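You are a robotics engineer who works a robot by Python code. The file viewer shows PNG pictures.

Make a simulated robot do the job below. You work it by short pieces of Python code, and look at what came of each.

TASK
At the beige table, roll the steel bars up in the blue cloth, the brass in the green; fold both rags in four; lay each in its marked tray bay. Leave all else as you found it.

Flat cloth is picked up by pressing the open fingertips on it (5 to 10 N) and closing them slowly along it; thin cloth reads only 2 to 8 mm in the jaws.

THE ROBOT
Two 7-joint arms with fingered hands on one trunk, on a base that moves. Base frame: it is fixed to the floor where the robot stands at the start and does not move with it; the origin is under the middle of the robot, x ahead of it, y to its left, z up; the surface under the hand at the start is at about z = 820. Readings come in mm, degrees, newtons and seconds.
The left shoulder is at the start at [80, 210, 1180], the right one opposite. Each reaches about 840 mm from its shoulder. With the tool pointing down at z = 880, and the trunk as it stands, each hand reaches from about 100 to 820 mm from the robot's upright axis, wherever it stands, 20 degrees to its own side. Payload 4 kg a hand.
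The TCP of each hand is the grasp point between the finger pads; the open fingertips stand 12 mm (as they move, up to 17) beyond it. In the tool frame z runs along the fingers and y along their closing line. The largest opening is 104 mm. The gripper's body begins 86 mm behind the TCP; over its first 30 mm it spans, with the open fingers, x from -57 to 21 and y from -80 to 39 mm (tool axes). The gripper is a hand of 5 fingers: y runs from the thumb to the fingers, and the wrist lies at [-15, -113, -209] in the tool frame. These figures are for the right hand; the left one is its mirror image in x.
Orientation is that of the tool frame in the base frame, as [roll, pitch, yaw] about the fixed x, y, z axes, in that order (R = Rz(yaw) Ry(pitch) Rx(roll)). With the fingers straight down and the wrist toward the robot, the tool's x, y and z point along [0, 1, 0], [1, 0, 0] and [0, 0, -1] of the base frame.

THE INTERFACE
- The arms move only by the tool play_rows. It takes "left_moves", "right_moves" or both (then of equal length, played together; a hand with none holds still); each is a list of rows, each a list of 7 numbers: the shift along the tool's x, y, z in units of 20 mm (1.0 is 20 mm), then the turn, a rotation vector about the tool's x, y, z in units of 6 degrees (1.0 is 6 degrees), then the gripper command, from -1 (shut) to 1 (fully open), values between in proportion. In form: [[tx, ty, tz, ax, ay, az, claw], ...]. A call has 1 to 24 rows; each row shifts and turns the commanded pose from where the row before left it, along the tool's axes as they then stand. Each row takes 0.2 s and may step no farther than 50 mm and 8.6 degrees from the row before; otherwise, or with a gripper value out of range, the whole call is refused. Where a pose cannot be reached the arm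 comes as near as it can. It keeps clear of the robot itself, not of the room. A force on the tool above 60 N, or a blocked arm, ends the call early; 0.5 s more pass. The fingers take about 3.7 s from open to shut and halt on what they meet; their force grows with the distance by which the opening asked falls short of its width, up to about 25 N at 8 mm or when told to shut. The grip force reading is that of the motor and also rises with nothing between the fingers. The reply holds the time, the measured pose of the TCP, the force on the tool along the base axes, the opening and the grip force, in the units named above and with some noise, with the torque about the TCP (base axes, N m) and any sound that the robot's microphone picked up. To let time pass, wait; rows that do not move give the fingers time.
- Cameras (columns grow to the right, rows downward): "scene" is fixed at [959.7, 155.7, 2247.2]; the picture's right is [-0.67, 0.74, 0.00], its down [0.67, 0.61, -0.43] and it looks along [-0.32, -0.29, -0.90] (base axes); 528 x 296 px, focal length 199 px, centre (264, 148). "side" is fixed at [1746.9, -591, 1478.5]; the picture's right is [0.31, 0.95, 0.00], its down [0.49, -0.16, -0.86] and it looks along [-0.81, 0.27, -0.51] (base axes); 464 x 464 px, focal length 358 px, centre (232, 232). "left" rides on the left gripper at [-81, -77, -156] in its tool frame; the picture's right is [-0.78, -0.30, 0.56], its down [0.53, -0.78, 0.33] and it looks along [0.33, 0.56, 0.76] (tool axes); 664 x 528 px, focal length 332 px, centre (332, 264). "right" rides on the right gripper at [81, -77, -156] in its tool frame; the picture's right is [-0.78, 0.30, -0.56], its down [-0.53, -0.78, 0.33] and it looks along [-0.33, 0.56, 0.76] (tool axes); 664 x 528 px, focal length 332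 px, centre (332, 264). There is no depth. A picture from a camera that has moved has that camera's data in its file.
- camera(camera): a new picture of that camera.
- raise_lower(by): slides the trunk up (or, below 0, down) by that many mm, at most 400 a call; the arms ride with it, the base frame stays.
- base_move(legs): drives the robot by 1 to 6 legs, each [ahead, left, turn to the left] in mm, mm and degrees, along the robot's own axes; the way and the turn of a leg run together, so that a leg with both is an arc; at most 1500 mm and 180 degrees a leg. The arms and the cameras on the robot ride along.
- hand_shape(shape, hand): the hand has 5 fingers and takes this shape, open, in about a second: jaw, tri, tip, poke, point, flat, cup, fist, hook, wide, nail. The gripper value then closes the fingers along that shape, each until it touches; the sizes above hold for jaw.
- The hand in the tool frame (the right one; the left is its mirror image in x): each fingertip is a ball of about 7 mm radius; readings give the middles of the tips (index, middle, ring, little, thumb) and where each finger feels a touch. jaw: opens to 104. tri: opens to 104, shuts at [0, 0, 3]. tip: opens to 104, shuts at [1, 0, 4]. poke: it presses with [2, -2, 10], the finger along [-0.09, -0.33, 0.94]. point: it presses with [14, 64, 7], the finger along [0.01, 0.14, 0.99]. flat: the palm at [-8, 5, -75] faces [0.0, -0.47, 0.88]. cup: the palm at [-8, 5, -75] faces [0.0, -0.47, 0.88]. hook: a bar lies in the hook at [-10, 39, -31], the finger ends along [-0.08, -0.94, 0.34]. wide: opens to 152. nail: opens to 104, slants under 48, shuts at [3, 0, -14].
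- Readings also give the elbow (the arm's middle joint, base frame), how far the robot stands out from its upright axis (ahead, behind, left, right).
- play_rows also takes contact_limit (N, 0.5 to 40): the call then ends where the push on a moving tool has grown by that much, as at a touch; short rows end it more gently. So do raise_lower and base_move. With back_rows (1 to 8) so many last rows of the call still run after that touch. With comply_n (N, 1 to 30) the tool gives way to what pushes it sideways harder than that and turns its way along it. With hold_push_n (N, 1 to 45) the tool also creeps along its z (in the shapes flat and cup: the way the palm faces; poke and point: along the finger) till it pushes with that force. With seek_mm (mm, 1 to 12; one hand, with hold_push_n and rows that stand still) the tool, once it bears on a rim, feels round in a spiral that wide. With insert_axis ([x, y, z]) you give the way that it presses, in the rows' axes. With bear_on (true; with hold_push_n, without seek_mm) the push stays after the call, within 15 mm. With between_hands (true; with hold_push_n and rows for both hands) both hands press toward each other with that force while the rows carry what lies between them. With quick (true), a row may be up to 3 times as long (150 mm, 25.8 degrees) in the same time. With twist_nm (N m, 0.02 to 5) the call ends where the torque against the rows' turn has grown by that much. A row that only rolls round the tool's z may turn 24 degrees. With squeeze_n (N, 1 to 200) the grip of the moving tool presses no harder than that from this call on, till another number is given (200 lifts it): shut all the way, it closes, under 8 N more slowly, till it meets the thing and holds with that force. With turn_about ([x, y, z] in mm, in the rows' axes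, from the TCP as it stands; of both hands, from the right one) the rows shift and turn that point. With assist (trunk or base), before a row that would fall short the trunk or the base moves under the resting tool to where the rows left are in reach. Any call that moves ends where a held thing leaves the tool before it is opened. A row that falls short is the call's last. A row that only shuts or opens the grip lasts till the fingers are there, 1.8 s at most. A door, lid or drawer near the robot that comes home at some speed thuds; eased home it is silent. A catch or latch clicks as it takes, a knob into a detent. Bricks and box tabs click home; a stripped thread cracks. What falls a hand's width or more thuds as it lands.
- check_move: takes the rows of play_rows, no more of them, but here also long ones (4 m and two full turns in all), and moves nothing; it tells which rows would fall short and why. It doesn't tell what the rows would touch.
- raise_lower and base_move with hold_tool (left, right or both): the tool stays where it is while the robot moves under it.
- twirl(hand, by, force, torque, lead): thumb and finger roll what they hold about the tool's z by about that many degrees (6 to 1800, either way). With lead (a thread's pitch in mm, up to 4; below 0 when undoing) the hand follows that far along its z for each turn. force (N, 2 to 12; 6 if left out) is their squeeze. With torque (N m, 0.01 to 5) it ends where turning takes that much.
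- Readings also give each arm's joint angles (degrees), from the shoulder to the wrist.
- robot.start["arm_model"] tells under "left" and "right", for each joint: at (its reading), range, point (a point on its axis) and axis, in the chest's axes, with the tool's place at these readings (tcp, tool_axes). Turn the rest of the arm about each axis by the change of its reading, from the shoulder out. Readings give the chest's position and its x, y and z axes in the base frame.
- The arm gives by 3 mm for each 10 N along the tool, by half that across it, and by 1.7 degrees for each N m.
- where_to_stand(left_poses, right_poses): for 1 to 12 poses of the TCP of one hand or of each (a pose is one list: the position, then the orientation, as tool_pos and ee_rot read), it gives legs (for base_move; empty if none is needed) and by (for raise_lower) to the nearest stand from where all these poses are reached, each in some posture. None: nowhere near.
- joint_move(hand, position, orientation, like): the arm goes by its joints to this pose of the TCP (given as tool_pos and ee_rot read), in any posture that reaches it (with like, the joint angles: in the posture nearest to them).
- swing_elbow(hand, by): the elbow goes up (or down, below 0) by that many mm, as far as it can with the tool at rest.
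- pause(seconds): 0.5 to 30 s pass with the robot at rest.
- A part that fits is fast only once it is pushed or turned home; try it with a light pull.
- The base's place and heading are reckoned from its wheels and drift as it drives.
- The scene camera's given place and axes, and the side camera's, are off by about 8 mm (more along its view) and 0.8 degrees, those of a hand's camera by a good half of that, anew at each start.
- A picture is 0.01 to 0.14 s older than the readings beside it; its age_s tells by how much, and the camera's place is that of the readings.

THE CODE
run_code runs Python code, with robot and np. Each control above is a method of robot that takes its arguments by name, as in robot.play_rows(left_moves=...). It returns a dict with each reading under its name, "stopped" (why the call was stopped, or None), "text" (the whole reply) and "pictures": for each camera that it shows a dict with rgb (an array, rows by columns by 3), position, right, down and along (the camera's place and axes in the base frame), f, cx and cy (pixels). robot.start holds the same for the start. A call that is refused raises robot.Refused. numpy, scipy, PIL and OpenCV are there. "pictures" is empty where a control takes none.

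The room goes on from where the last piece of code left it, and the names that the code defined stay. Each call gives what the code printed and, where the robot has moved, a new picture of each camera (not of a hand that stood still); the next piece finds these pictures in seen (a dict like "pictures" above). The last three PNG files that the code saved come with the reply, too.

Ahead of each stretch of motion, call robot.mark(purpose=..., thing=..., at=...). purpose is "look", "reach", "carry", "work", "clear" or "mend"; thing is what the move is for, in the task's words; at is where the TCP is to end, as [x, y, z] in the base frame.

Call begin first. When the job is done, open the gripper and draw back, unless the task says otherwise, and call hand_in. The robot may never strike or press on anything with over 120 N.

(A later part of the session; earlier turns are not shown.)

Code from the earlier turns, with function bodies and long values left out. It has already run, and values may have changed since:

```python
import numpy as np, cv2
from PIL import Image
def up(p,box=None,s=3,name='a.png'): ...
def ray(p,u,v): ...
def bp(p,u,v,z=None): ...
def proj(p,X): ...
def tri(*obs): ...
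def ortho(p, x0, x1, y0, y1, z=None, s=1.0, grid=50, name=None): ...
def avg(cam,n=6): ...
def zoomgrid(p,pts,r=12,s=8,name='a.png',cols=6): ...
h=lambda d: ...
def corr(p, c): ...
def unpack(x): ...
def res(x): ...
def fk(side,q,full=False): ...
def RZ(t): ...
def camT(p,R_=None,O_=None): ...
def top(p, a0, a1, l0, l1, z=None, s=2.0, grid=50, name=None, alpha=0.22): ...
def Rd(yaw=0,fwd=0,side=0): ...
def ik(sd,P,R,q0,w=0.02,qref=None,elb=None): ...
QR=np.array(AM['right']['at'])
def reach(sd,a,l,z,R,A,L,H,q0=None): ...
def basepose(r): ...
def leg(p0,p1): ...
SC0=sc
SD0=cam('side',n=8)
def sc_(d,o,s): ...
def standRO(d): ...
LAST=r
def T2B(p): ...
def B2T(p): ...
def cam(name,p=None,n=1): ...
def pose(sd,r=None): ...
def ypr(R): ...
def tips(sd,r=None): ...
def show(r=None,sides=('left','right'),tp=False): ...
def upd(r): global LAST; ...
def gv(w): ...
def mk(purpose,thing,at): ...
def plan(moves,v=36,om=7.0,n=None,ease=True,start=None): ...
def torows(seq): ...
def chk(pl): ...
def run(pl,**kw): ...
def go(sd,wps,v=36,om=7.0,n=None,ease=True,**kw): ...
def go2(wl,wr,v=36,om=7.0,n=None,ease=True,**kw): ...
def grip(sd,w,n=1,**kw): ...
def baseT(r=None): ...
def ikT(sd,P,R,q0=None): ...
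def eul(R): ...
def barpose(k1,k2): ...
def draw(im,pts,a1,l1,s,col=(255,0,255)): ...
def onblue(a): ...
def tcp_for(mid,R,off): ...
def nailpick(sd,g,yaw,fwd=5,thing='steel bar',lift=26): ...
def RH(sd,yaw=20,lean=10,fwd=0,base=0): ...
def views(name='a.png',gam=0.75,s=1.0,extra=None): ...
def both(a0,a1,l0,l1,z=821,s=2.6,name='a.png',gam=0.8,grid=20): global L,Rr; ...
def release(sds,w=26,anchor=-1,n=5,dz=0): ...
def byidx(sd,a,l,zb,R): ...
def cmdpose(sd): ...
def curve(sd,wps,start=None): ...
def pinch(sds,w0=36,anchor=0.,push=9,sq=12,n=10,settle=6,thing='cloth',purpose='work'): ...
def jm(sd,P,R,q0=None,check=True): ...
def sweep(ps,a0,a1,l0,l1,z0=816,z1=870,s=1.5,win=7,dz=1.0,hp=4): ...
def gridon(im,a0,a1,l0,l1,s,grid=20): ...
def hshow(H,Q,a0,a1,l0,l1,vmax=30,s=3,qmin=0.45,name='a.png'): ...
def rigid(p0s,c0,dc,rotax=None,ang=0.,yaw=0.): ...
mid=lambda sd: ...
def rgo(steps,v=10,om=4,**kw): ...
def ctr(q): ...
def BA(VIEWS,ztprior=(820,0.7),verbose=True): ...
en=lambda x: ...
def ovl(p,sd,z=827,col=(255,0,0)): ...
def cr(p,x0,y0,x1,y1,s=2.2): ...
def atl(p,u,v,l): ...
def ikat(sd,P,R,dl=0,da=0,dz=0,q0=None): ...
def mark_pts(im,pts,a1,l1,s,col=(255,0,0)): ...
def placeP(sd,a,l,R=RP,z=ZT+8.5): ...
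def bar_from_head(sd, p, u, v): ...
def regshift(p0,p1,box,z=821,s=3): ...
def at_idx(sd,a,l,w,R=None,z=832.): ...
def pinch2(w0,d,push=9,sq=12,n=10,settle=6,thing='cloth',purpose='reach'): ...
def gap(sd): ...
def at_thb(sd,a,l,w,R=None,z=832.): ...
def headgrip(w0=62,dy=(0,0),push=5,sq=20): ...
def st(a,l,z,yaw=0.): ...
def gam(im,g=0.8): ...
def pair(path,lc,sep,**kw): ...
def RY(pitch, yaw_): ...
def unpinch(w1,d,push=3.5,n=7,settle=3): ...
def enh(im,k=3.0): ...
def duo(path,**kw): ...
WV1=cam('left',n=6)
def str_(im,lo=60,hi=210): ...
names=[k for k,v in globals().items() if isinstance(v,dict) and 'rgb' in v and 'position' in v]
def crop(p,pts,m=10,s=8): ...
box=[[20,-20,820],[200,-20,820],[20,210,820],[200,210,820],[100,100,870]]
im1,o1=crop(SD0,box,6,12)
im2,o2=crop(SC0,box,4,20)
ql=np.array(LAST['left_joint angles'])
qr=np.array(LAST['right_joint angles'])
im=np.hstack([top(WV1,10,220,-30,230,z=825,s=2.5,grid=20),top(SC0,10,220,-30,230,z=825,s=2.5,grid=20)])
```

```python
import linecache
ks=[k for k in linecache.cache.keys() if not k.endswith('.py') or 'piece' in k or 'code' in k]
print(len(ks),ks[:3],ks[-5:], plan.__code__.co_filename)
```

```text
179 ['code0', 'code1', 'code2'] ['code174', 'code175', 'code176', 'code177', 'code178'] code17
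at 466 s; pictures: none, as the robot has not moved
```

```python
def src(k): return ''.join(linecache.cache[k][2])
out=[]
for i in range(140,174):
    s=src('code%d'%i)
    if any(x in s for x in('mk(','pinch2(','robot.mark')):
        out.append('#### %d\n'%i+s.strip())
print(len('\n'.join(out)));print('\n'.join(out)[:15000])
```

```text
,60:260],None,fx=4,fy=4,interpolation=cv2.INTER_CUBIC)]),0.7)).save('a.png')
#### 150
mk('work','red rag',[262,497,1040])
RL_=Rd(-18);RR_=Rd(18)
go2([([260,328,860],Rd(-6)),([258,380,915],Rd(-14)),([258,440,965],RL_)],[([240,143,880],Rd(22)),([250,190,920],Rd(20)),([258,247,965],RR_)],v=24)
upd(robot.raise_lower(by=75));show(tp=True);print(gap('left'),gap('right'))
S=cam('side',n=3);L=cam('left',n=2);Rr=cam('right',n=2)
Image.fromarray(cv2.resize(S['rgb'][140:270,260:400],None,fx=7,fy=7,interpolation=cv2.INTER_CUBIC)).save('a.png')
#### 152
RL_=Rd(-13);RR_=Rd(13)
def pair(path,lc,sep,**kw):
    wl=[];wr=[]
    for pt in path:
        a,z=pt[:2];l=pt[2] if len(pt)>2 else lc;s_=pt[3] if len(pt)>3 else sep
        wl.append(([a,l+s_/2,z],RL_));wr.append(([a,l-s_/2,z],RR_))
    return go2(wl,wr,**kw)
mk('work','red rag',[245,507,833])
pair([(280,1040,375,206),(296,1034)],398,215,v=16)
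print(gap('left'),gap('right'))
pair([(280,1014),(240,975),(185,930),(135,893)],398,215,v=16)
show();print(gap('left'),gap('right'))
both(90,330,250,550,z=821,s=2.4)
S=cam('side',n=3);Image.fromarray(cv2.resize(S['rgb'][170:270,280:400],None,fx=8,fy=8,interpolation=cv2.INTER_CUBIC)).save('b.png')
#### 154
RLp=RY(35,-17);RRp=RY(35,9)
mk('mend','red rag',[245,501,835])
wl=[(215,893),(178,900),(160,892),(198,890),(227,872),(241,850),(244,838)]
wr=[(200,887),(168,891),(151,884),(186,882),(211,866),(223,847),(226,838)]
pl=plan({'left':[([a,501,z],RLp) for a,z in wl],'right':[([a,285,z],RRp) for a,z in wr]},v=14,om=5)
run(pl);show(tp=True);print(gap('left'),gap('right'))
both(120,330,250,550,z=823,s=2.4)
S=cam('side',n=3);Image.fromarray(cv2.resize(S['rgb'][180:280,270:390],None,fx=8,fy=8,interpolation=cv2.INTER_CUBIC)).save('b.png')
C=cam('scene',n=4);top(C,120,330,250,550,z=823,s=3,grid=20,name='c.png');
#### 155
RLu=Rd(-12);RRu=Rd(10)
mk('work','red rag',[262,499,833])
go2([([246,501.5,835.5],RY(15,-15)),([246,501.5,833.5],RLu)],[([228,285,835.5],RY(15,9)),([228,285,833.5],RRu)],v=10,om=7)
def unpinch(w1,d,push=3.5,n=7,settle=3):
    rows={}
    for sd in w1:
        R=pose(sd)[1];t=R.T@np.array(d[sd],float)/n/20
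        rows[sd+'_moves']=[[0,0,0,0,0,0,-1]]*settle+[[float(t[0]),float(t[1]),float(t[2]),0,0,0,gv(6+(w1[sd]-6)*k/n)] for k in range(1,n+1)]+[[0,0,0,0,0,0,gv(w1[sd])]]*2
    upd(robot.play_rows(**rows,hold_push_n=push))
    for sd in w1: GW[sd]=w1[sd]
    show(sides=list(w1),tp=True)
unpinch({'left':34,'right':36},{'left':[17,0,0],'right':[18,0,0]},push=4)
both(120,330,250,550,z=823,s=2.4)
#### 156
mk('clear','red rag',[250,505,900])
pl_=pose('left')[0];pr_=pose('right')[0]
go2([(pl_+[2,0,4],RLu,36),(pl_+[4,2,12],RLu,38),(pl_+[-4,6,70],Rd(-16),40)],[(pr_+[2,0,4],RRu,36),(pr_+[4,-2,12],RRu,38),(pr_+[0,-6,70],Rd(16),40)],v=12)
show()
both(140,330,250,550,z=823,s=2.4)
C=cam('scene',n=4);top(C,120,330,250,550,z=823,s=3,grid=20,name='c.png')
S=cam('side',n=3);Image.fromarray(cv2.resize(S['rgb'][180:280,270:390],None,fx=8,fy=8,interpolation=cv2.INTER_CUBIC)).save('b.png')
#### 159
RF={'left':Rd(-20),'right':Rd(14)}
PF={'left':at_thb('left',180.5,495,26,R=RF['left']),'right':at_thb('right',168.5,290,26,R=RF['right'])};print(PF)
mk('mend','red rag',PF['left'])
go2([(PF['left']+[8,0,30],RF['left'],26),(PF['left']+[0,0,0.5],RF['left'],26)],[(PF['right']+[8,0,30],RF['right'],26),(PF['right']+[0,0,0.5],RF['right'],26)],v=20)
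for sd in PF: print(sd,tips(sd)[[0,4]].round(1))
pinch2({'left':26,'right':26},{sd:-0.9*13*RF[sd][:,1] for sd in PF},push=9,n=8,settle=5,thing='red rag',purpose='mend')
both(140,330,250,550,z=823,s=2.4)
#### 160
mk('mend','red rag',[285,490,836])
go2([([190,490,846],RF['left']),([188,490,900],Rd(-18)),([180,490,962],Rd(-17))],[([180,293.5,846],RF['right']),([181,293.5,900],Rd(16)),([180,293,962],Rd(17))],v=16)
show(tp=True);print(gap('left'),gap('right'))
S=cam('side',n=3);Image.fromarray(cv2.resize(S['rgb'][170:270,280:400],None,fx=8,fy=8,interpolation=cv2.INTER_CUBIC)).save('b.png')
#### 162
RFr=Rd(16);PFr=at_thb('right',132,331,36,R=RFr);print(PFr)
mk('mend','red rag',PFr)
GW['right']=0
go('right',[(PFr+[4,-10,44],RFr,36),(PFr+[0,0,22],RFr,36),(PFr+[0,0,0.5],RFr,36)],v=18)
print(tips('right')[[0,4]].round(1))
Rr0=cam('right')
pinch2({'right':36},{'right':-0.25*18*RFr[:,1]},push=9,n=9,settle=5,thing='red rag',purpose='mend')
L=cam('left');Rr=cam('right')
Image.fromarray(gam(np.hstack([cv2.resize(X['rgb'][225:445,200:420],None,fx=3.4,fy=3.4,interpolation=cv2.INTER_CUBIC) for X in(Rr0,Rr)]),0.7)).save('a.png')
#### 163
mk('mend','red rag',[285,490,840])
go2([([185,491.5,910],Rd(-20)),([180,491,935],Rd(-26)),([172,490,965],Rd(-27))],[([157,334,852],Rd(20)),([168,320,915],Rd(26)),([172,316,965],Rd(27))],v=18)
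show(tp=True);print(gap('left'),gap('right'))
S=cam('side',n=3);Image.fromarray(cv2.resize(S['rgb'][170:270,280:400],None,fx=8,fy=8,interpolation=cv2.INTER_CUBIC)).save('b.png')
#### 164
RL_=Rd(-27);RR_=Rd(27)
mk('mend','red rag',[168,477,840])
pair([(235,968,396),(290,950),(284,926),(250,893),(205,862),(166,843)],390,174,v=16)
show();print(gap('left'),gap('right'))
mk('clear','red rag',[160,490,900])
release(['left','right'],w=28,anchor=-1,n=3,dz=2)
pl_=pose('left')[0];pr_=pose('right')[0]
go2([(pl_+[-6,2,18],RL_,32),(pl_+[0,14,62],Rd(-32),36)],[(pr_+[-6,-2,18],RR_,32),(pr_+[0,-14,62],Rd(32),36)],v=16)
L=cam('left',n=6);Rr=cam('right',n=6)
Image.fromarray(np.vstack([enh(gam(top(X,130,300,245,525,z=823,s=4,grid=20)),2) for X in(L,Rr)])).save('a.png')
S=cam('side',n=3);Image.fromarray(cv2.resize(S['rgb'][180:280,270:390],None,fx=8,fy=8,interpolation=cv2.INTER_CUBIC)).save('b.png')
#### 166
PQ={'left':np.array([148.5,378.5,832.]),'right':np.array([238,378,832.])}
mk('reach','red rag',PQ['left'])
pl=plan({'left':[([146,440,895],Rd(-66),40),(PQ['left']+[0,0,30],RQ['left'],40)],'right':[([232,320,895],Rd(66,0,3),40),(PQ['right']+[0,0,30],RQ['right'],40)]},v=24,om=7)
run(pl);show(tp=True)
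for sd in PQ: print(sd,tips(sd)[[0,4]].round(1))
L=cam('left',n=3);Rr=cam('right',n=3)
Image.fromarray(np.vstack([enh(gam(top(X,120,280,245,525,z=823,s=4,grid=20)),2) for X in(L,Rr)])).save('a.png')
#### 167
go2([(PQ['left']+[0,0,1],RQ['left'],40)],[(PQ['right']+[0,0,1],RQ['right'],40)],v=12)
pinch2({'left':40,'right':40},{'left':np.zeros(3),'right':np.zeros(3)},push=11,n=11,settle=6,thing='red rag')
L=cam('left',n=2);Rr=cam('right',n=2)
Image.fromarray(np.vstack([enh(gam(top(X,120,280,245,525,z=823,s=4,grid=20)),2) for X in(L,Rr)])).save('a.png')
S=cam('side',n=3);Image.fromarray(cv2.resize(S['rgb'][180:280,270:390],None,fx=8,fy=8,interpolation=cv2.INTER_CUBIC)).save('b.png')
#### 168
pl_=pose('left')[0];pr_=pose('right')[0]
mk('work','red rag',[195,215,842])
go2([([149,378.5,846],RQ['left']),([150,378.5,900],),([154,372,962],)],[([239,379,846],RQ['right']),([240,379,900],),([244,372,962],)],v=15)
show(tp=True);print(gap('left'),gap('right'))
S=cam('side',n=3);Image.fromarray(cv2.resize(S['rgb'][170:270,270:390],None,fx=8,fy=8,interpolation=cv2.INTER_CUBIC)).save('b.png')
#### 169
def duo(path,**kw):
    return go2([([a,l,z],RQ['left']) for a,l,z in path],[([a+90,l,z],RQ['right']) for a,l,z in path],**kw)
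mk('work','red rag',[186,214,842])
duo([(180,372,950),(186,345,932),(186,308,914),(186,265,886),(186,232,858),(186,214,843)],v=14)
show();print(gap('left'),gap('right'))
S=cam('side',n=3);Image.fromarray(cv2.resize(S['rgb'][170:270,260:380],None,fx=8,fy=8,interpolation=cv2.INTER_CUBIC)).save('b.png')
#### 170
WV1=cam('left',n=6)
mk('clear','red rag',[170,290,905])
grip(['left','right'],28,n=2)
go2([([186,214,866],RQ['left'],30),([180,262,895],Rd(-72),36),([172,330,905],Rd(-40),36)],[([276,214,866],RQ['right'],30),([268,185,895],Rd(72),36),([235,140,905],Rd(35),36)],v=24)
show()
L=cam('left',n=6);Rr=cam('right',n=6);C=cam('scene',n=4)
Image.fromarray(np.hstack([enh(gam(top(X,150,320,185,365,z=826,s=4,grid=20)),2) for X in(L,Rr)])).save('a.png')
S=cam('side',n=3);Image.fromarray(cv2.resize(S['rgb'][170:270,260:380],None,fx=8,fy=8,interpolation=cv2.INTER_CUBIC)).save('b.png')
at 466 s; pictures: none, as the robot has not moved
```

```python
pl=plan({'left':[([120,255,903],Rd(-40),34),([66,180,884],Rd(-40),34)],'right':[([185,66,908],Rd(32),34),([122,12,902],Rd(28),34)]},v=30,om=7);chk(pl)
pl2=plan({'left':[([120,255,903],Rd(-40),34),([66,180,884],Rd(-40),34),([64,172,832],Rd(-40),34)],'right':[([185,66,908],Rd(32),34),([122,12,902],Rd(28),34),([122,22,832],Rd(40),34)]},v=30,om=7);chk(pl2)
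```

```text
check(8 rows): every row is in reach
left fingertips at the last pose, as now bent (base frame): [[645.0, 208.0, 880.0], [673.0, 219.0, 931.0], [685.0, 208.0, 940.0], [693.0, 200.0, 946.0], [684.0, 239.0, 881.0]]
right fingertips at the last pose, as now bent (base frame): [[495.0, 180.0, 899.0], [479.0, 204.0, 950.0], [463.0, 203.0, 958.0], [452.0, 202.0, 964.0], [482.0, 227.0, 900.0]]
check(11 rows): every row is in reach
left fingertips at the last pose, as now bent (base frame): [[637.0, 212.0, 828.0], [666.0, 223.0, 879.0], [678.0, 212.0, 888.0], [686.0, 204.0, 894.0], [677.0, 243.0, 829.0]]
right fingertips at the last pose, as now bent (base frame): [[509.0, 180.0, 829.0], [488.0, 201.0, 880.0], [473.0, 196.0, 888.0], [462.0, 192.0, 894.0], [486.0, 224.0, 830.0]]
at 466 s; pictures: scene, side
```

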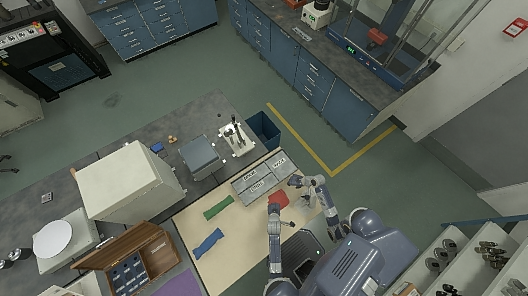

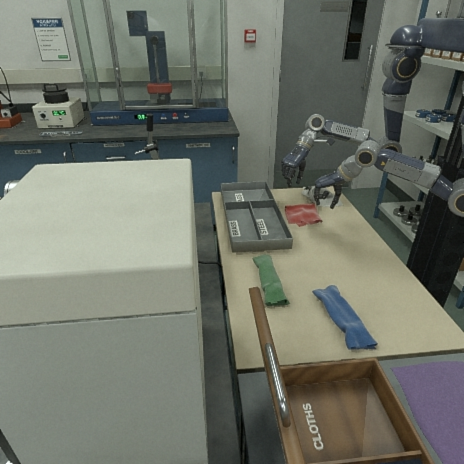

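```python
mk('reach','white rag',[62,174,832])
run(pl);show()
L=cam('left',n=6);Rr=cam('right',n=6);WL1=L;WR1=Rr
Image.fromarray(gam(Rr['rgb'].astype(np.uint8))).resize((1328,1056),Image.LANCZOS).save('a.png')
Image.fromarray(gam(L['rgb'].astype(np.uint8))).resize((1328,1056),Image.LANCZOS).save('b.png')
```

```text
t 468.0 stopped: None chest z 1327.6
  left [ 65.3 179.8 883.9] ypr [-40.4  -0.1   0. ] F [1.8 0.7 1.4] w 33.9 gf 0.0 q [-51   6 -21  93 -18 -68  35] elb [ -98  546 1027]
  right [122.   11.9 902.6] ypr [27.9 -0.2 -0.2] F [ 0.5 -1.6  0.2] w 33.6 gf 0.1 q [ 23  -8  26 109  39 -91 -73] elb [-165  164 1033]
  > left joints allow a turn about the tool's z of: [210.0, -70.0]
  > right joints allow a turn about the tool's z of: [50.0, -30.0]
at 468 s; pictures: scene, right, left, side, a.png, b.png
```

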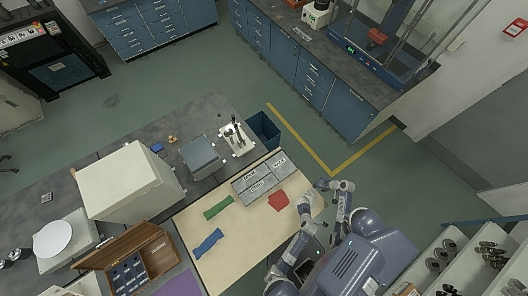

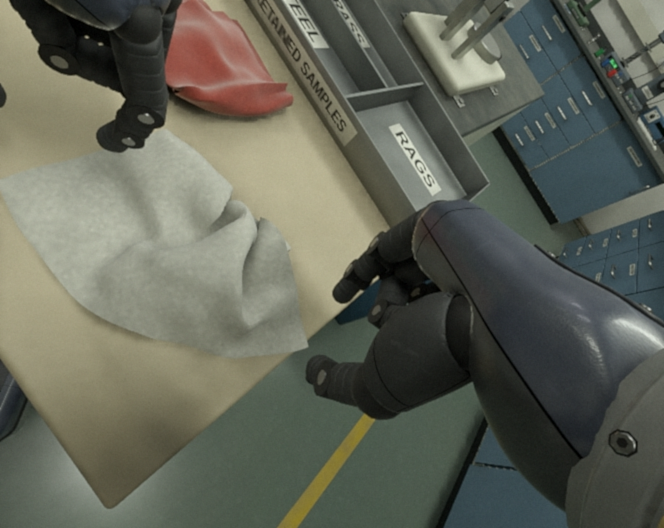

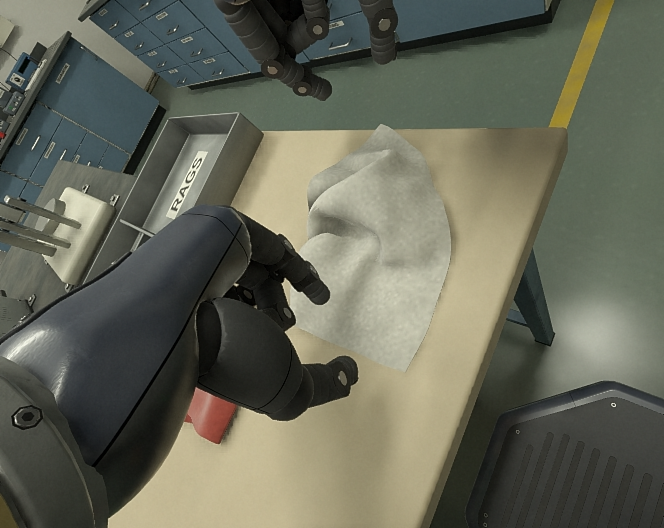

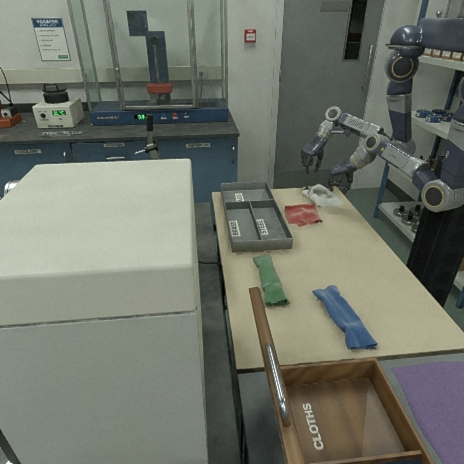

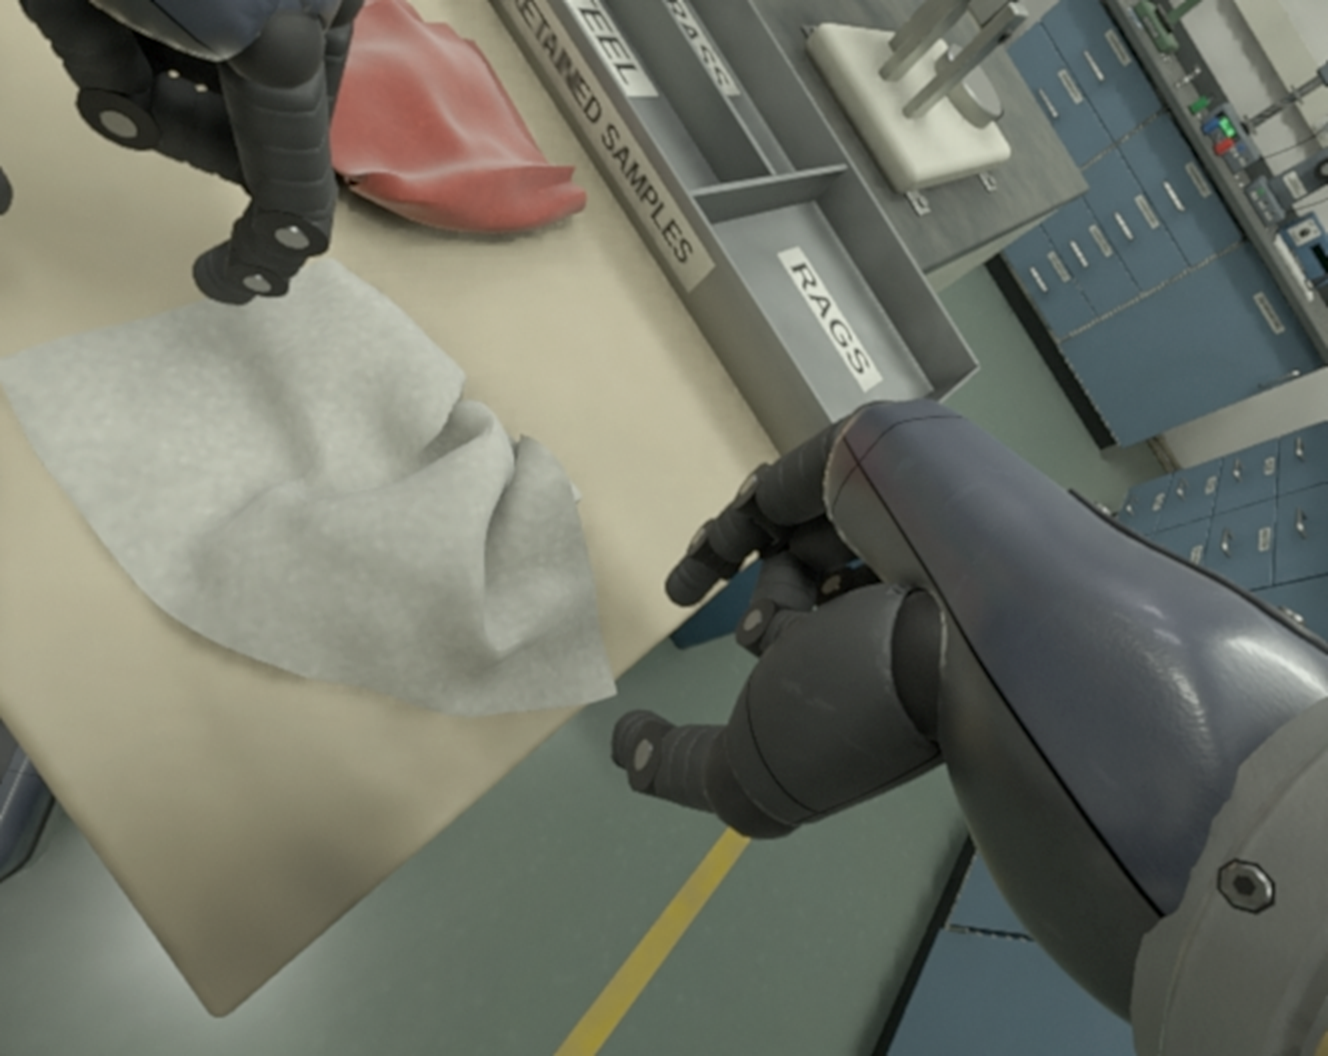

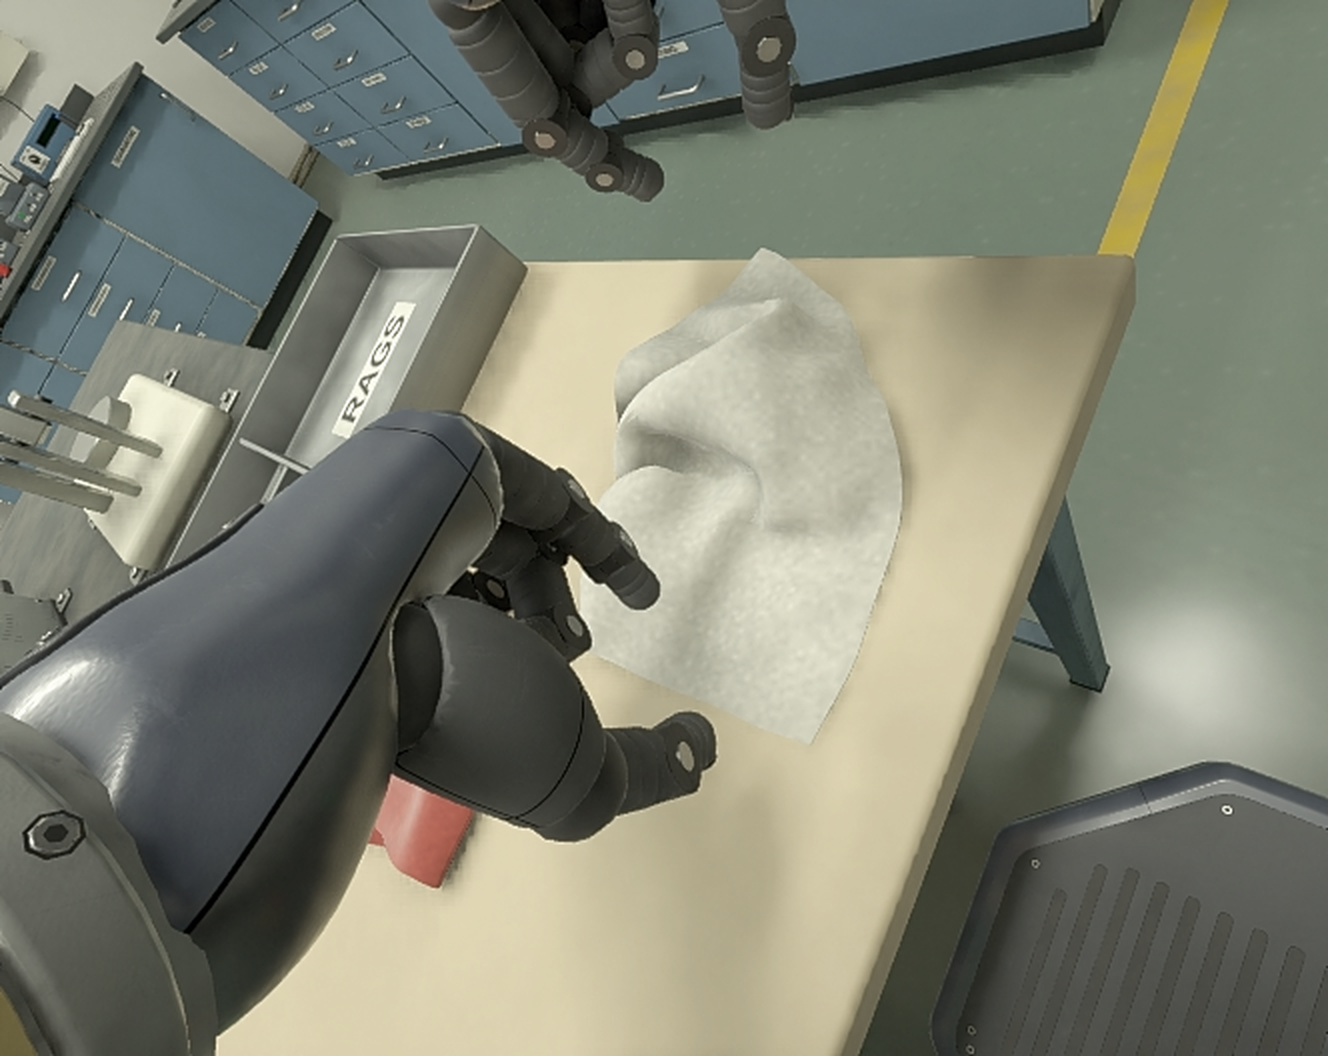

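```python
print('C2',tri((Rr,307.7,346.5),(L,381.5,124)))
print('C1',bp(L,405.5,371.7,821),tri((L,405.5,371.7),(WV1,555.3,158)))
print('peak',tri((Rr,249,325),(L,390,150)))
for u,v in[(110,508),(336,318),(290,355)]: print('table edge',bp(Rr,u,v,820).round(1))
im=np.hstack([top(X,20,200,-20,210,z=823,s=3,grid=20) for X in(L,Rr)]);Image.fromarray(enh(gam(im),2)).save('a.png')
H,Q=sweep([L,Rr],20,200,-20,210,z0=816,z1=875,win=8,hp=3)
hshow(H,Q,20,200,-20,210,vmax=45,s=4,qmin=0.4,name='b.png');
```

```text
C2 (array([145.40841801,  -1.41349561, 823.68884945]), [array([-0.4,  0.8]), array([-0.8,  0.2])])
C1 [ 38.9837694  189.56712453 821.        ] (array([ 39.32736858, 189.38663785, 820.69546123]), [array([-0.2, -0.5]), array([0.7, 0.1])])
peak (array([104.58413308,  41.19789257, 847.97008391]), [array([-0.3,  0.6]), array([-0.6,  0.1])])
table edge [-4.0e-01  4.0e+00  8.2e+02]
table edge [1.877e+02 2.000e-01 8.200e+02]
table edge [131.2   2.3 820. ]
at 468 s; pictures: a.png, b.png
```

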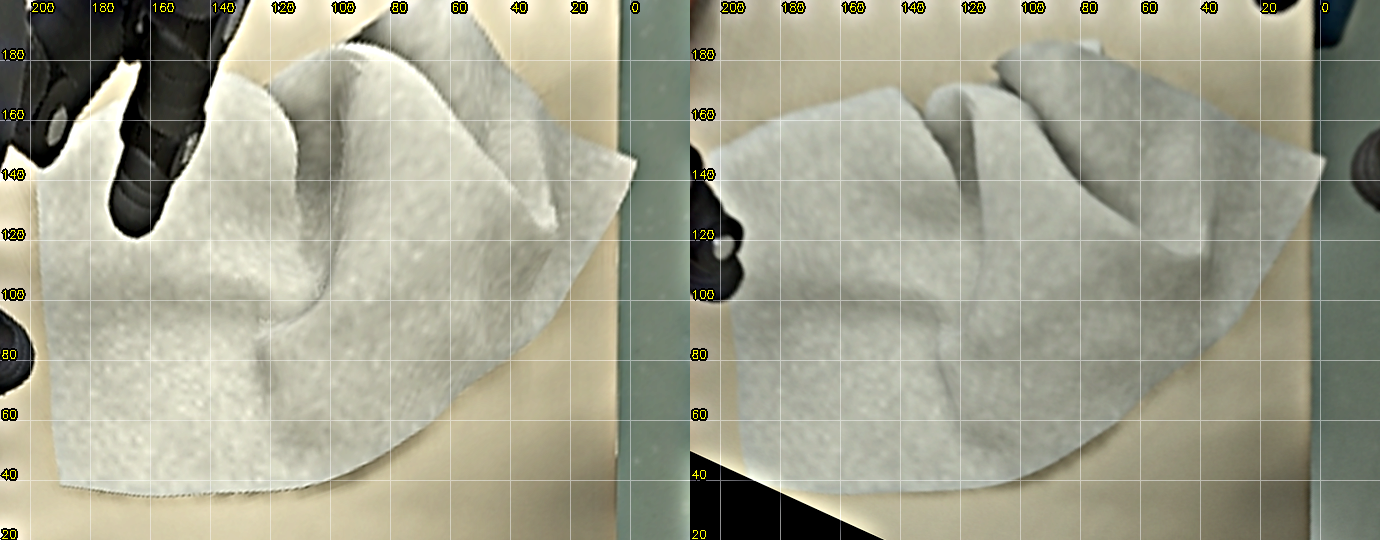

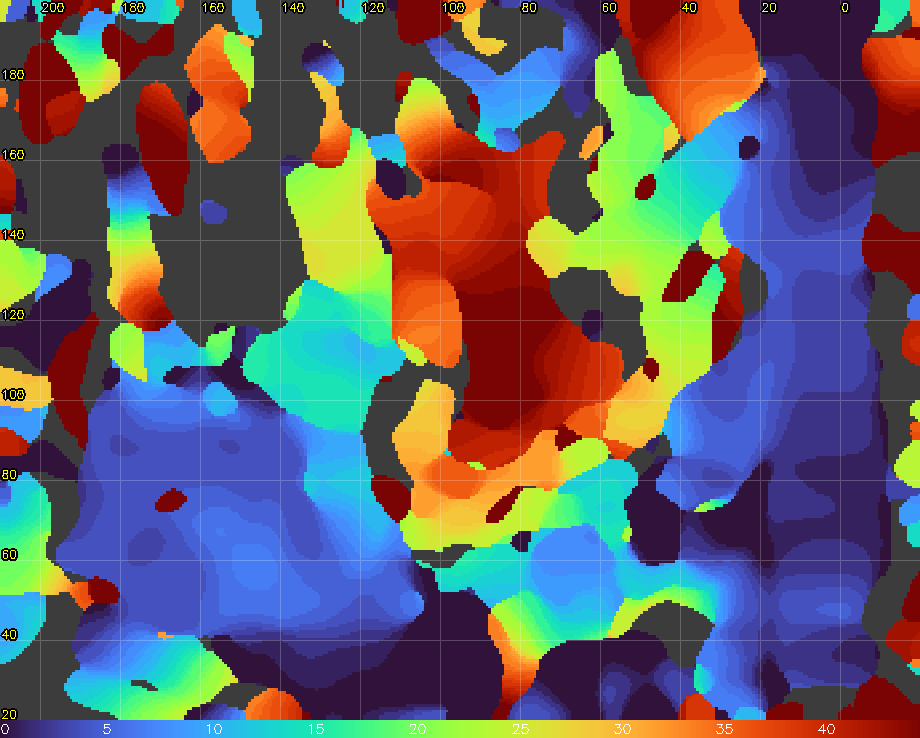

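```python
RW={'left':Rd(-38),'right':Rd(-23,0,8)}
PW={'left':at_thb('left',45.5,183,32,R=RW['left']),'right':at_idx('right',145.5,12.5,30,R=RW['right'])}
PW['right']=PW['right']-RW['right'][:,2]*4*np.array([1,1,0])
print(PW)
pl=plan({'left':[(PW['left']+[0,2,26],RW['left'],32),(PW['left']+[0,0,1],RW['left'],32)],'right':[(PW['right']+[0,-3,30],RW['right'],30),(PW['right']+[0,0,1],RW['right'],30)]},v=18,om=7);chk(pl)
ql=np.array(LAST['left_joint angles']);qr=np.array(LAST['right_joint angles'])
print(ikat('right',PW['right'],RW['right'],q0=qr),ikat('left',PW['left'],RW['left'],q0=ql))
for sd,s in(('left',-1),('right',1)): print(sd,'cam',PW[sd]+RW[sd]@[s*81,-77,-156],'wrist',PW[sd]+RW[sd]@[-s*15,-113,-209])
pts=[]
for sd,w in(('left',32),('right',30)):
    for y in(w/2+7,-w/2-7.5): pts.append((PW[sd]+RW[sd]@[0,y,4])[:2])
print(np.round(pts,1))
ims=[]
for X in(L,Rr):
    im=top(X,70,180,-20,90,z=823,s=6,grid=10);mark_pts(im,pts,180,90,6,(255,0,0));ims.append(im)
Image.fromarray(gam(np.hstack(ims))).save('a.png')
```

```text
{'left': array([ 64.01825271, 168.53195533, 832.        ]), 'right': array([125.03137617,  20.58364677, 832.        ])}
check(11 rows): every row is in reach
left fingertips at the last pose, as now bent (base frame): [[636.0, 211.0, 829.0], [663.0, 223.0, 880.0], [675.0, 212.0, 889.0], [683.0, 205.0, 895.0], [674.0, 244.0, 830.0]]
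right fingertips at the last pose, as now bent (base frame): [[483.0, 179.0, 829.0], [486.0, 211.0, 878.0], [474.0, 223.0, 884.0], [465.0, 231.0, 889.0], [511.0, 219.0, 830.0]]
([39, -24, 2, 105, 23, -50, -25], np.float64(0.0), [-222, 221, 1062]) ([-53, 7, -22, 82, -22, -60, 43], np.float64(0.0), [-95, 540, 1028])
left cam [-46.52715482 152.10901789 988.        ] wrist [ -15.79204032  249.92186335 1041.        ]
right cam [ 77.01055082 104.52013098 997.7548399 ] wrist [   3.84513341   24.28817722 1036.87842985]
[[ 82.1 154.4]
 [ 45.5 183. ]
 [145.5  12.5]
 [104.5  29.9]]
at 468 s; pictures: scene, side, a.png
```

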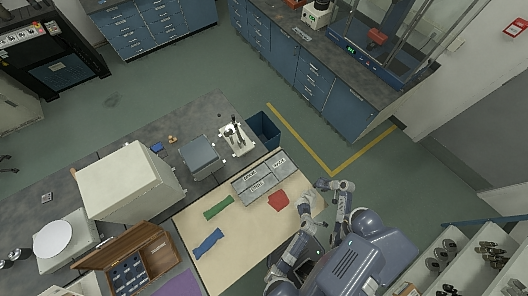

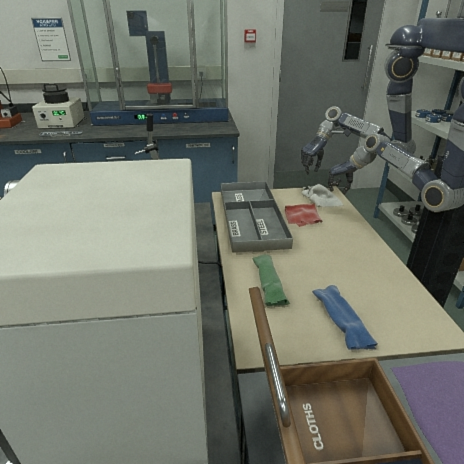

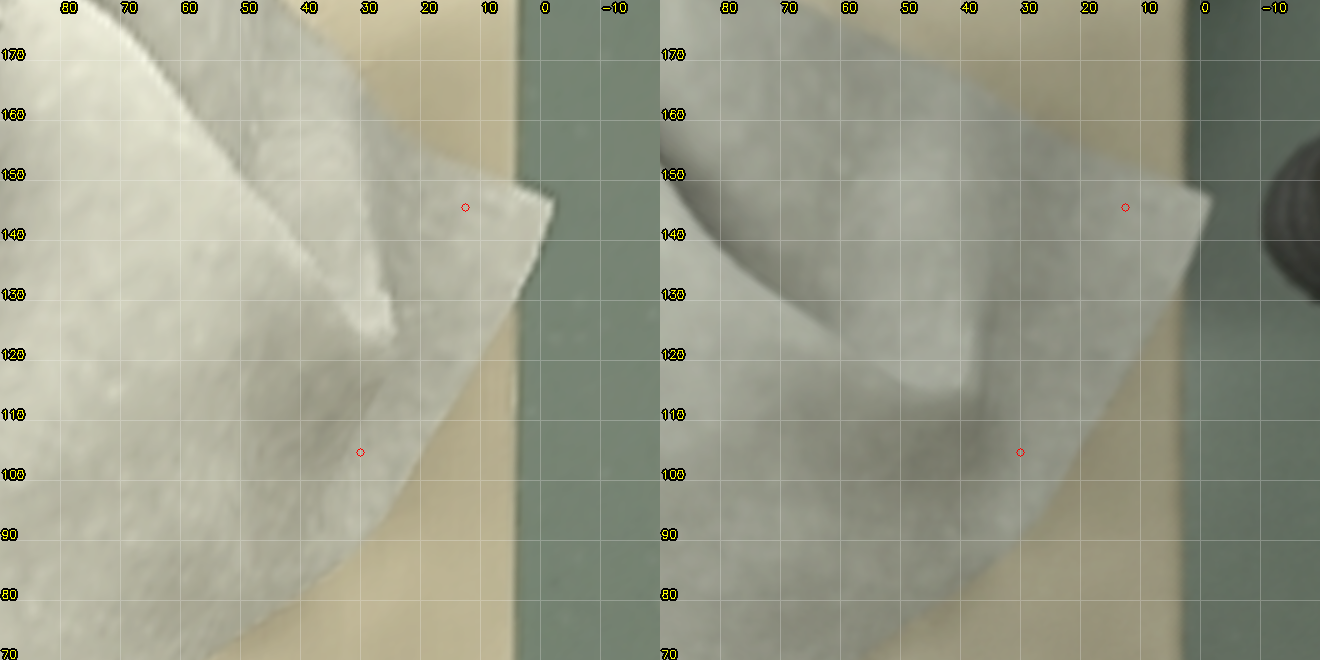

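```python
mk('reach','white rag',PW['left'])
run(pl);show(tp=True)
for sd in PW: print(sd,tips(sd)[[0,4]].round(1))
L0=cam('left');Rr0=cam('right')
if not LAST['stopped']:
    pinch2({'left':32,'right':30},{'left':0.8*16*RW['left'][:,1],'right':-0.6*15*RW['right'][:,1]},push=10,n=9,settle=6,thing='white rag')
L=cam('left',n=2);Rr=cam('right',n=2)
z=lambda X,u0,v0:cv2.resize(X['rgb'][v0:v0+200,u0:u0+200],None,fx=3.3,fy=3.3,interpolation=cv2.INTER_CUBIC)
Image.fromarray(gam(np.vstack([np.hstack([z(L0,260,235),z(Rr0,210,235)]),np.hstack([z(L,260,235),z(Rr,210,235)])]),0.8)).save('a.png')
```

```text
t 470.5 stopped: None chest z 1327.6
  left [ 64.3 168.7 833. ] ypr [-37.8  -0.   -0. ] F [0.6 0.3 2. ] w 32.6 gf 0.1 q [-53   7 -22  82 -22 -60  44] elb [ -95  541 1028]
    tips [[-1.5, 24.1, 4.6], [9.5, -4.0, -47.5], [25.8, -6.6, -56.2], [35.6, -7.8, -61.8], [-0.1, -24.8, 2.2]] low 1.4
  right [125.1  20.9 833.1] ypr [-22.9  -0.1   8.1] F [ 2.8 -0.3 -0.8] w 29.1 gf 0.1 q [ 30 -25   8 106  24 -48 -21] elb [-235  206 1064]
    tips [[-0.1, 22.0, 3.5], [-9.1, -3.8, -47.0], [-24.9, -7.2, -55.2], [-36.3, -9.1, -61.2], [0.0, -23.0, 3.3]] low 2.6
  > left joints allow a turn about the tool's z of: [170.0, -50.0]
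  > right joints allow a turn about the tool's z of: [110.0, -100.0]
left [[ 82.4 152.8 828.4]
 [ 44.6 183.8 830.8]]
right [[145.6  12.7 829.6]
 [104.1  30.2 829.9]]
t 474.3 stopped: None chest z 1327.7
  left [ 73.3 160.8 830.9] ypr [-37.8   0.3  -0.2] F [-2.8  0.3 10.8] w 10.2 gf 11.6 q [-52   9 -22  80 -21 -59  44] elb [ -88  532 1029]
    tips [[-2.3, 5.8, 1.2], [8.8, -2.4, -58.5], [25.5, -5.4, -65.4], [37.3, -5.4, -70.0], [-1.2, -8.0, 1.1]] low 2.7
  right [119.4  24.8 830.2] ypr [-22.9   0.7   8.1] F [ 4.2 -0.  11.1] w 11.8 gf 11.7 q [ 30 -26   8 106  25 -46 -22] elb [-242  210 1068]
    tips [[1.9, 7.7, 2.0], [-8.6, -1.8, -58.7], [-25.6, -4.8, -65.8], [-37.5, -5.8, -71.1], [2.2, -8.2, 0.5]] low 1.6
  > left_mean force: [1.77, 2.55, 11.51]
  > left_touch: [[-5.2, 6.9, 10.5], -, -, -, [-4.2, -10.9, 11.1]]
  > right_mean force: [-1.31, -3.94, 10.52]
  > left joints allow a turn about the tool's z of: [160.0, -50.0]
  > right joints allow a turn about the tool's z of: [0.0, -110.0]
left [[ 76.5 155.4 829.7]
 [ 66.3 164.7 829.8]] gap 13.8
right [[127.3  23.8 828.6]
 [112.7  30.  829.9]] gap 16.0
at 474 s; pictures: scene, right, left, side, a.png
```

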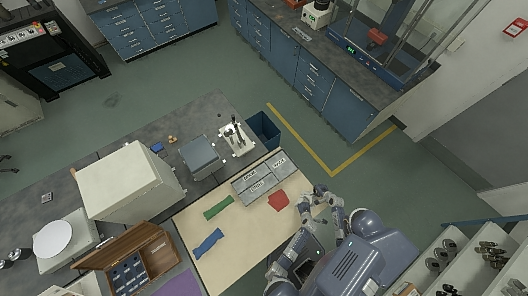

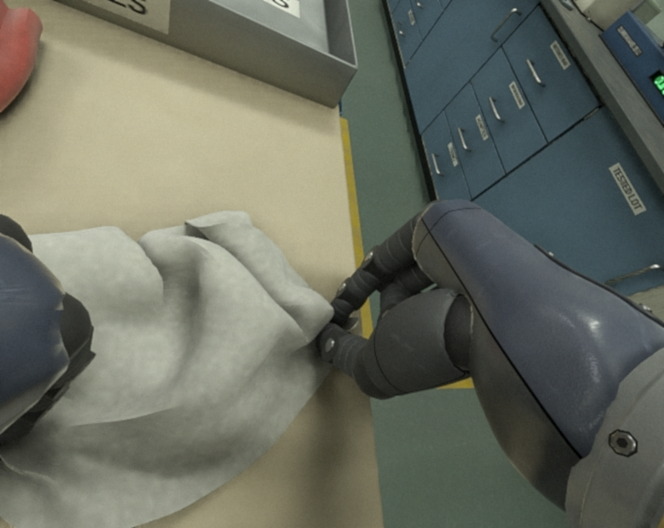

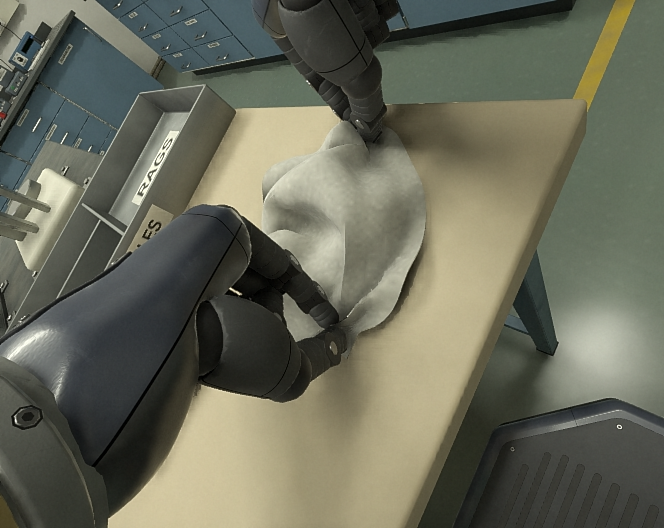

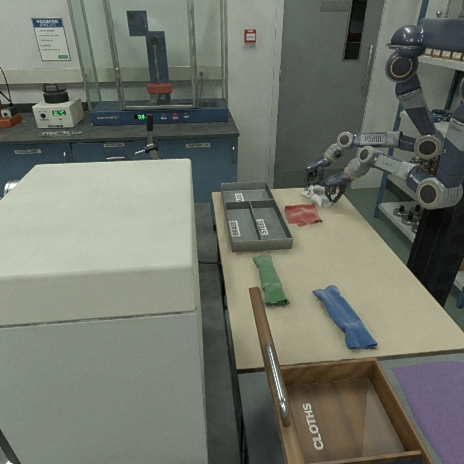

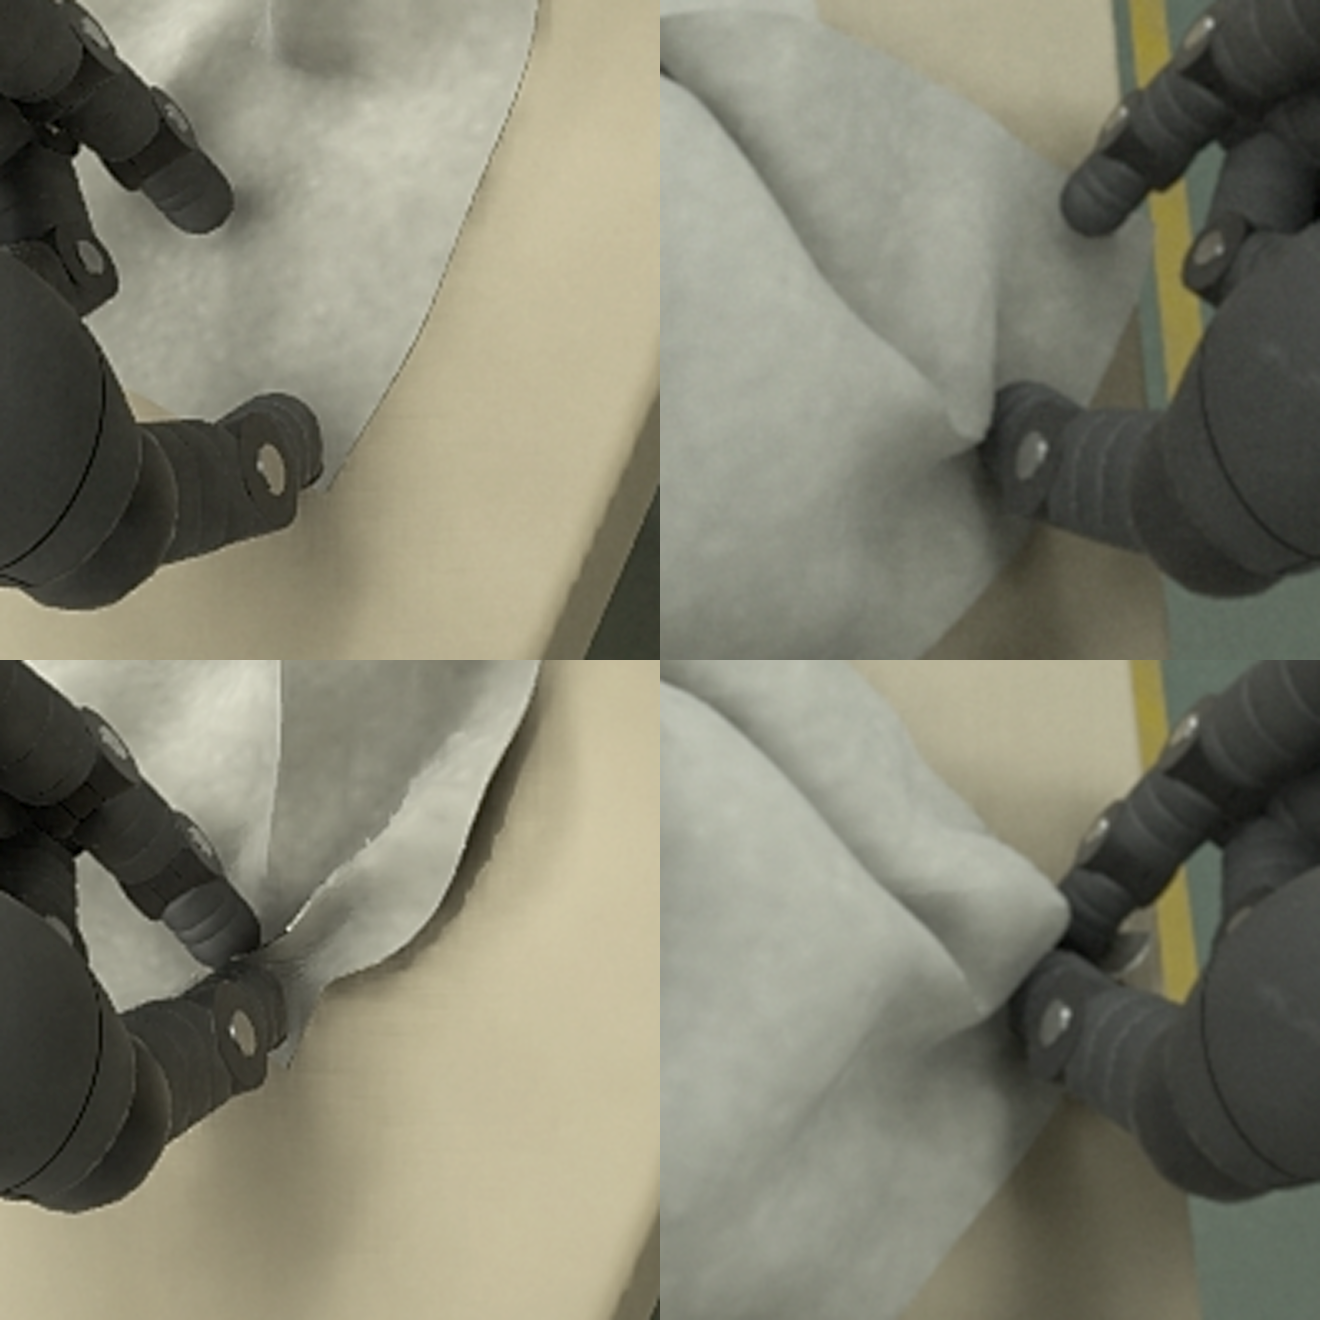

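```python
print(LAST['trunk travel left (down, up)'])
ql=np.array(LAST['left_joint angles']);qr=np.array(LAST['right_joint angles'])
RLw=Rd(-35);RRw=Rd(-10,0,8)
for dz in(0,80):
  print('dz',dz)
  for a,z,lc,dl in[(110,900,130,0),(125,965,190,0),(130,1045,250,0),(130,1045,343,0),(135,1040,490,140),(150,1018,490,140),(305,893,490,140),(190,850,490,140)]:
    print((a,z,lc),'L',ikat('left',[a,lc+92,z],RLw,dl=dl,dz=dz,q0=ql),'R',ikat('right',[a,lc-92,z],RRw,dl=dl,dz=dz,q0=QR))
for sd,s,R,P in(('left',-1,RLw,[130,582,1000]),('right',1,RRw,[130,398,1000])): print(sd,'cam',(P+R@[s*81,-77,-156]).round(),'wrist',(P+R@[-s*15,-113,-209]).round())
```

```text
[-703.0, 137.0]
dz 0
(110, 900, 130) L ([-46, 4, -16, 98, -16, -69, 29], np.float64(0.0), [-109, 555, 1027]) R ([51, -24, -2, 118, 29, -71, -41], np.float64(0.0), [-203, 240, 1061])
(125, 965, 190) L ([-41, 1, -11, 114, -10, -80, 15], np.float64(0.0), [-123, 565, 1027]) R ([41, -26, -11, 132, 15, -74, -20], np.float64(0.0), [-230, 230, 1067])
(130, 1045, 250) L ([-33, 6, -7, 129, -2, -98, 4], np.float64(0.0), [-104, 548, 1027]) R ([33, -16, -30, 144, -3, -92, 4], np.float64(0.0), [-204, 179, 1044])
(130, 1045, 343) L ([-24, -3, 9, 137, 13, -99, -14], np.float64(0.0), [-147, 564, 1029]) R ([17, -9, -51, 138, -25, -97, 32], np.float64(0.0), [-177, 136, 1034])
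(135, 1040, 490) L ([-23, -3, 11, 136, 14, -98, -16], np.float64(0.0), [-150, 704, 1029]) R ([17, -8, -52, 136, -25, -97, 34], np.float64(0.0), [-173, 275, 1033])
(150, 1018, 490) L ([-23, -5, 12, 131, 15, -92, -18], np.float64(0.0), [-157, 707, 1030]) R ([18, -11, -49, 132, -24, -90, 33], np.float64(0.0), [-185, 280, 1036])
(305, 893, 490) L ([-9, 12, 4, 87, 18, -68, -32], np.float64(0.0), [-70, 684, 1031]) R ([29, 14, -58, 91, -7, -65, 45], np.float64(0.0), [-69, 228, 1035])
(190, 850, 490) L ([-33, -12, 20, 101, 19, -56, -26], np.float64(0.0), [-186, 731, 1038]) R ([24, -19, -39, 102, -22, -51, 30], np.float64(0.0), [-222, 307, 1049])
dz 80
(110, 900, 130) L ([-46, 2, -16, 85, -19, -54, 33], np.float64(0.0), [-118, 564, 1107]) R ([49, -24, 0, 103, 33, -57, -49], np.float64(0.0), [-207, 238, 1142])
(125, 965, 190) L ([-42, -5, -8, 103, -11, -63, 17], np.float64(0.0), [-147, 586, 1110]) R ([39, -30, -7, 118, 19, -58, -27], np.float64(0.0), [-248, 236, 1158])
(130, 1045, 250) L ([-38, -7, -2, 121, -3, -77, 4], np.float64(0.0), [-159, 588, 1112]) R ([29, -31, -20, 133, 0, -67, -3], np.float64(0.0), [-266, 209, 1159])
(130, 1045, 343) L ([-36, -18, 17, 128, 14, -75, -13], np.float64(0.0), [-208, 613, 1128]) R ([13, -26, -37, 129, -26, -70, 29], np.float64(0.0), [-262, 155, 1147])
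(135, 1040, 490) L ([-35, -18, 19, 127, 16, -74, -16], np.float64(0.0), [-209, 751, 1128]) R ([13, -25, -38, 127, -27, -70, 31], np.float64(0.0), [-255, 293, 1142])
(150, 1018, 490) L ([-34, -16, 19, 122, 17, -71, -18], np.float64(0.0), [-204, 746, 1125]) R ([16, -24, -38, 122, -25, -66, 30], np.float64(0.0), [-248, 298, 1139])
(305, 893, 490) L ([-9, 11, 4, 74, 21, -54, -38], np.float64(0.0), [-79, 686, 1109]) R ([28, 11, -56, 77, -11, -51, 48], np.float64(0.0), [-81, 236, 1112])
(190, 850, 490) L ([-37, -11, 22, 85, 23, -42, -31], np.float64(0.0), [-180, 733, 1117]) R ([29, -18, -40, 86, -25, -36, 33], np.float64(0.0), [-215, 314, 1127])
left cam [  20.  560. 1156.] wrist [  46.  659. 1209.]
right cam [  64.  469. 1166.] wrist [  11.  374. 1205.]
at 474 s; pictures: none, as the robot has not moved
```

```python
RLw=Rd(-38);RRw=Rd(-26,0,8)
wl=[([75,163,846],RLw),([92,180,900],),([130,200,990],),([175,212,1062],)]
wr=[([120,25,847],RRw),([124,24,906],),([145,28,1000],),([180,38,1074],)]
pl=plan({'left':wl,'right':wr},v=22,om=7);chk(pl)
print(ikat('right',wr[-1][0],RRw,q0=np.array(LAST['right_joint angles'])),ikat('left',wl[-1][0],RLw,q0=np.array(LAST['left_joint angles'])))
```

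```text
check(14 rows): every row is in reach
left fingertips at the last pose, as now bent (base frame): [[666.0, 107.0, 1060.0], [679.0, 103.0, 1121.0], [691.0, 93.0, 1128.0], [699.0, 84.0, 1132.0], [677.0, 115.0, 1061.0]]
right fingertips at the last pose, as now bent (base frame): [[499.0, 133.0, 1068.0], [489.0, 152.0, 1127.0], [478.0, 164.0, 1132.0], [468.0, 173.0, 1135.0], [508.0, 145.0, 1069.0]]
([23, 9, 3, 133, 6, -105, 6], np.float64(0.0), [-90, 123, 1029]) ([-40, 29, -14, 104, -3, -96, 15], np.float64(0.0), [-13, 475, 1056])
at 474 s; pictures: scene, side
```

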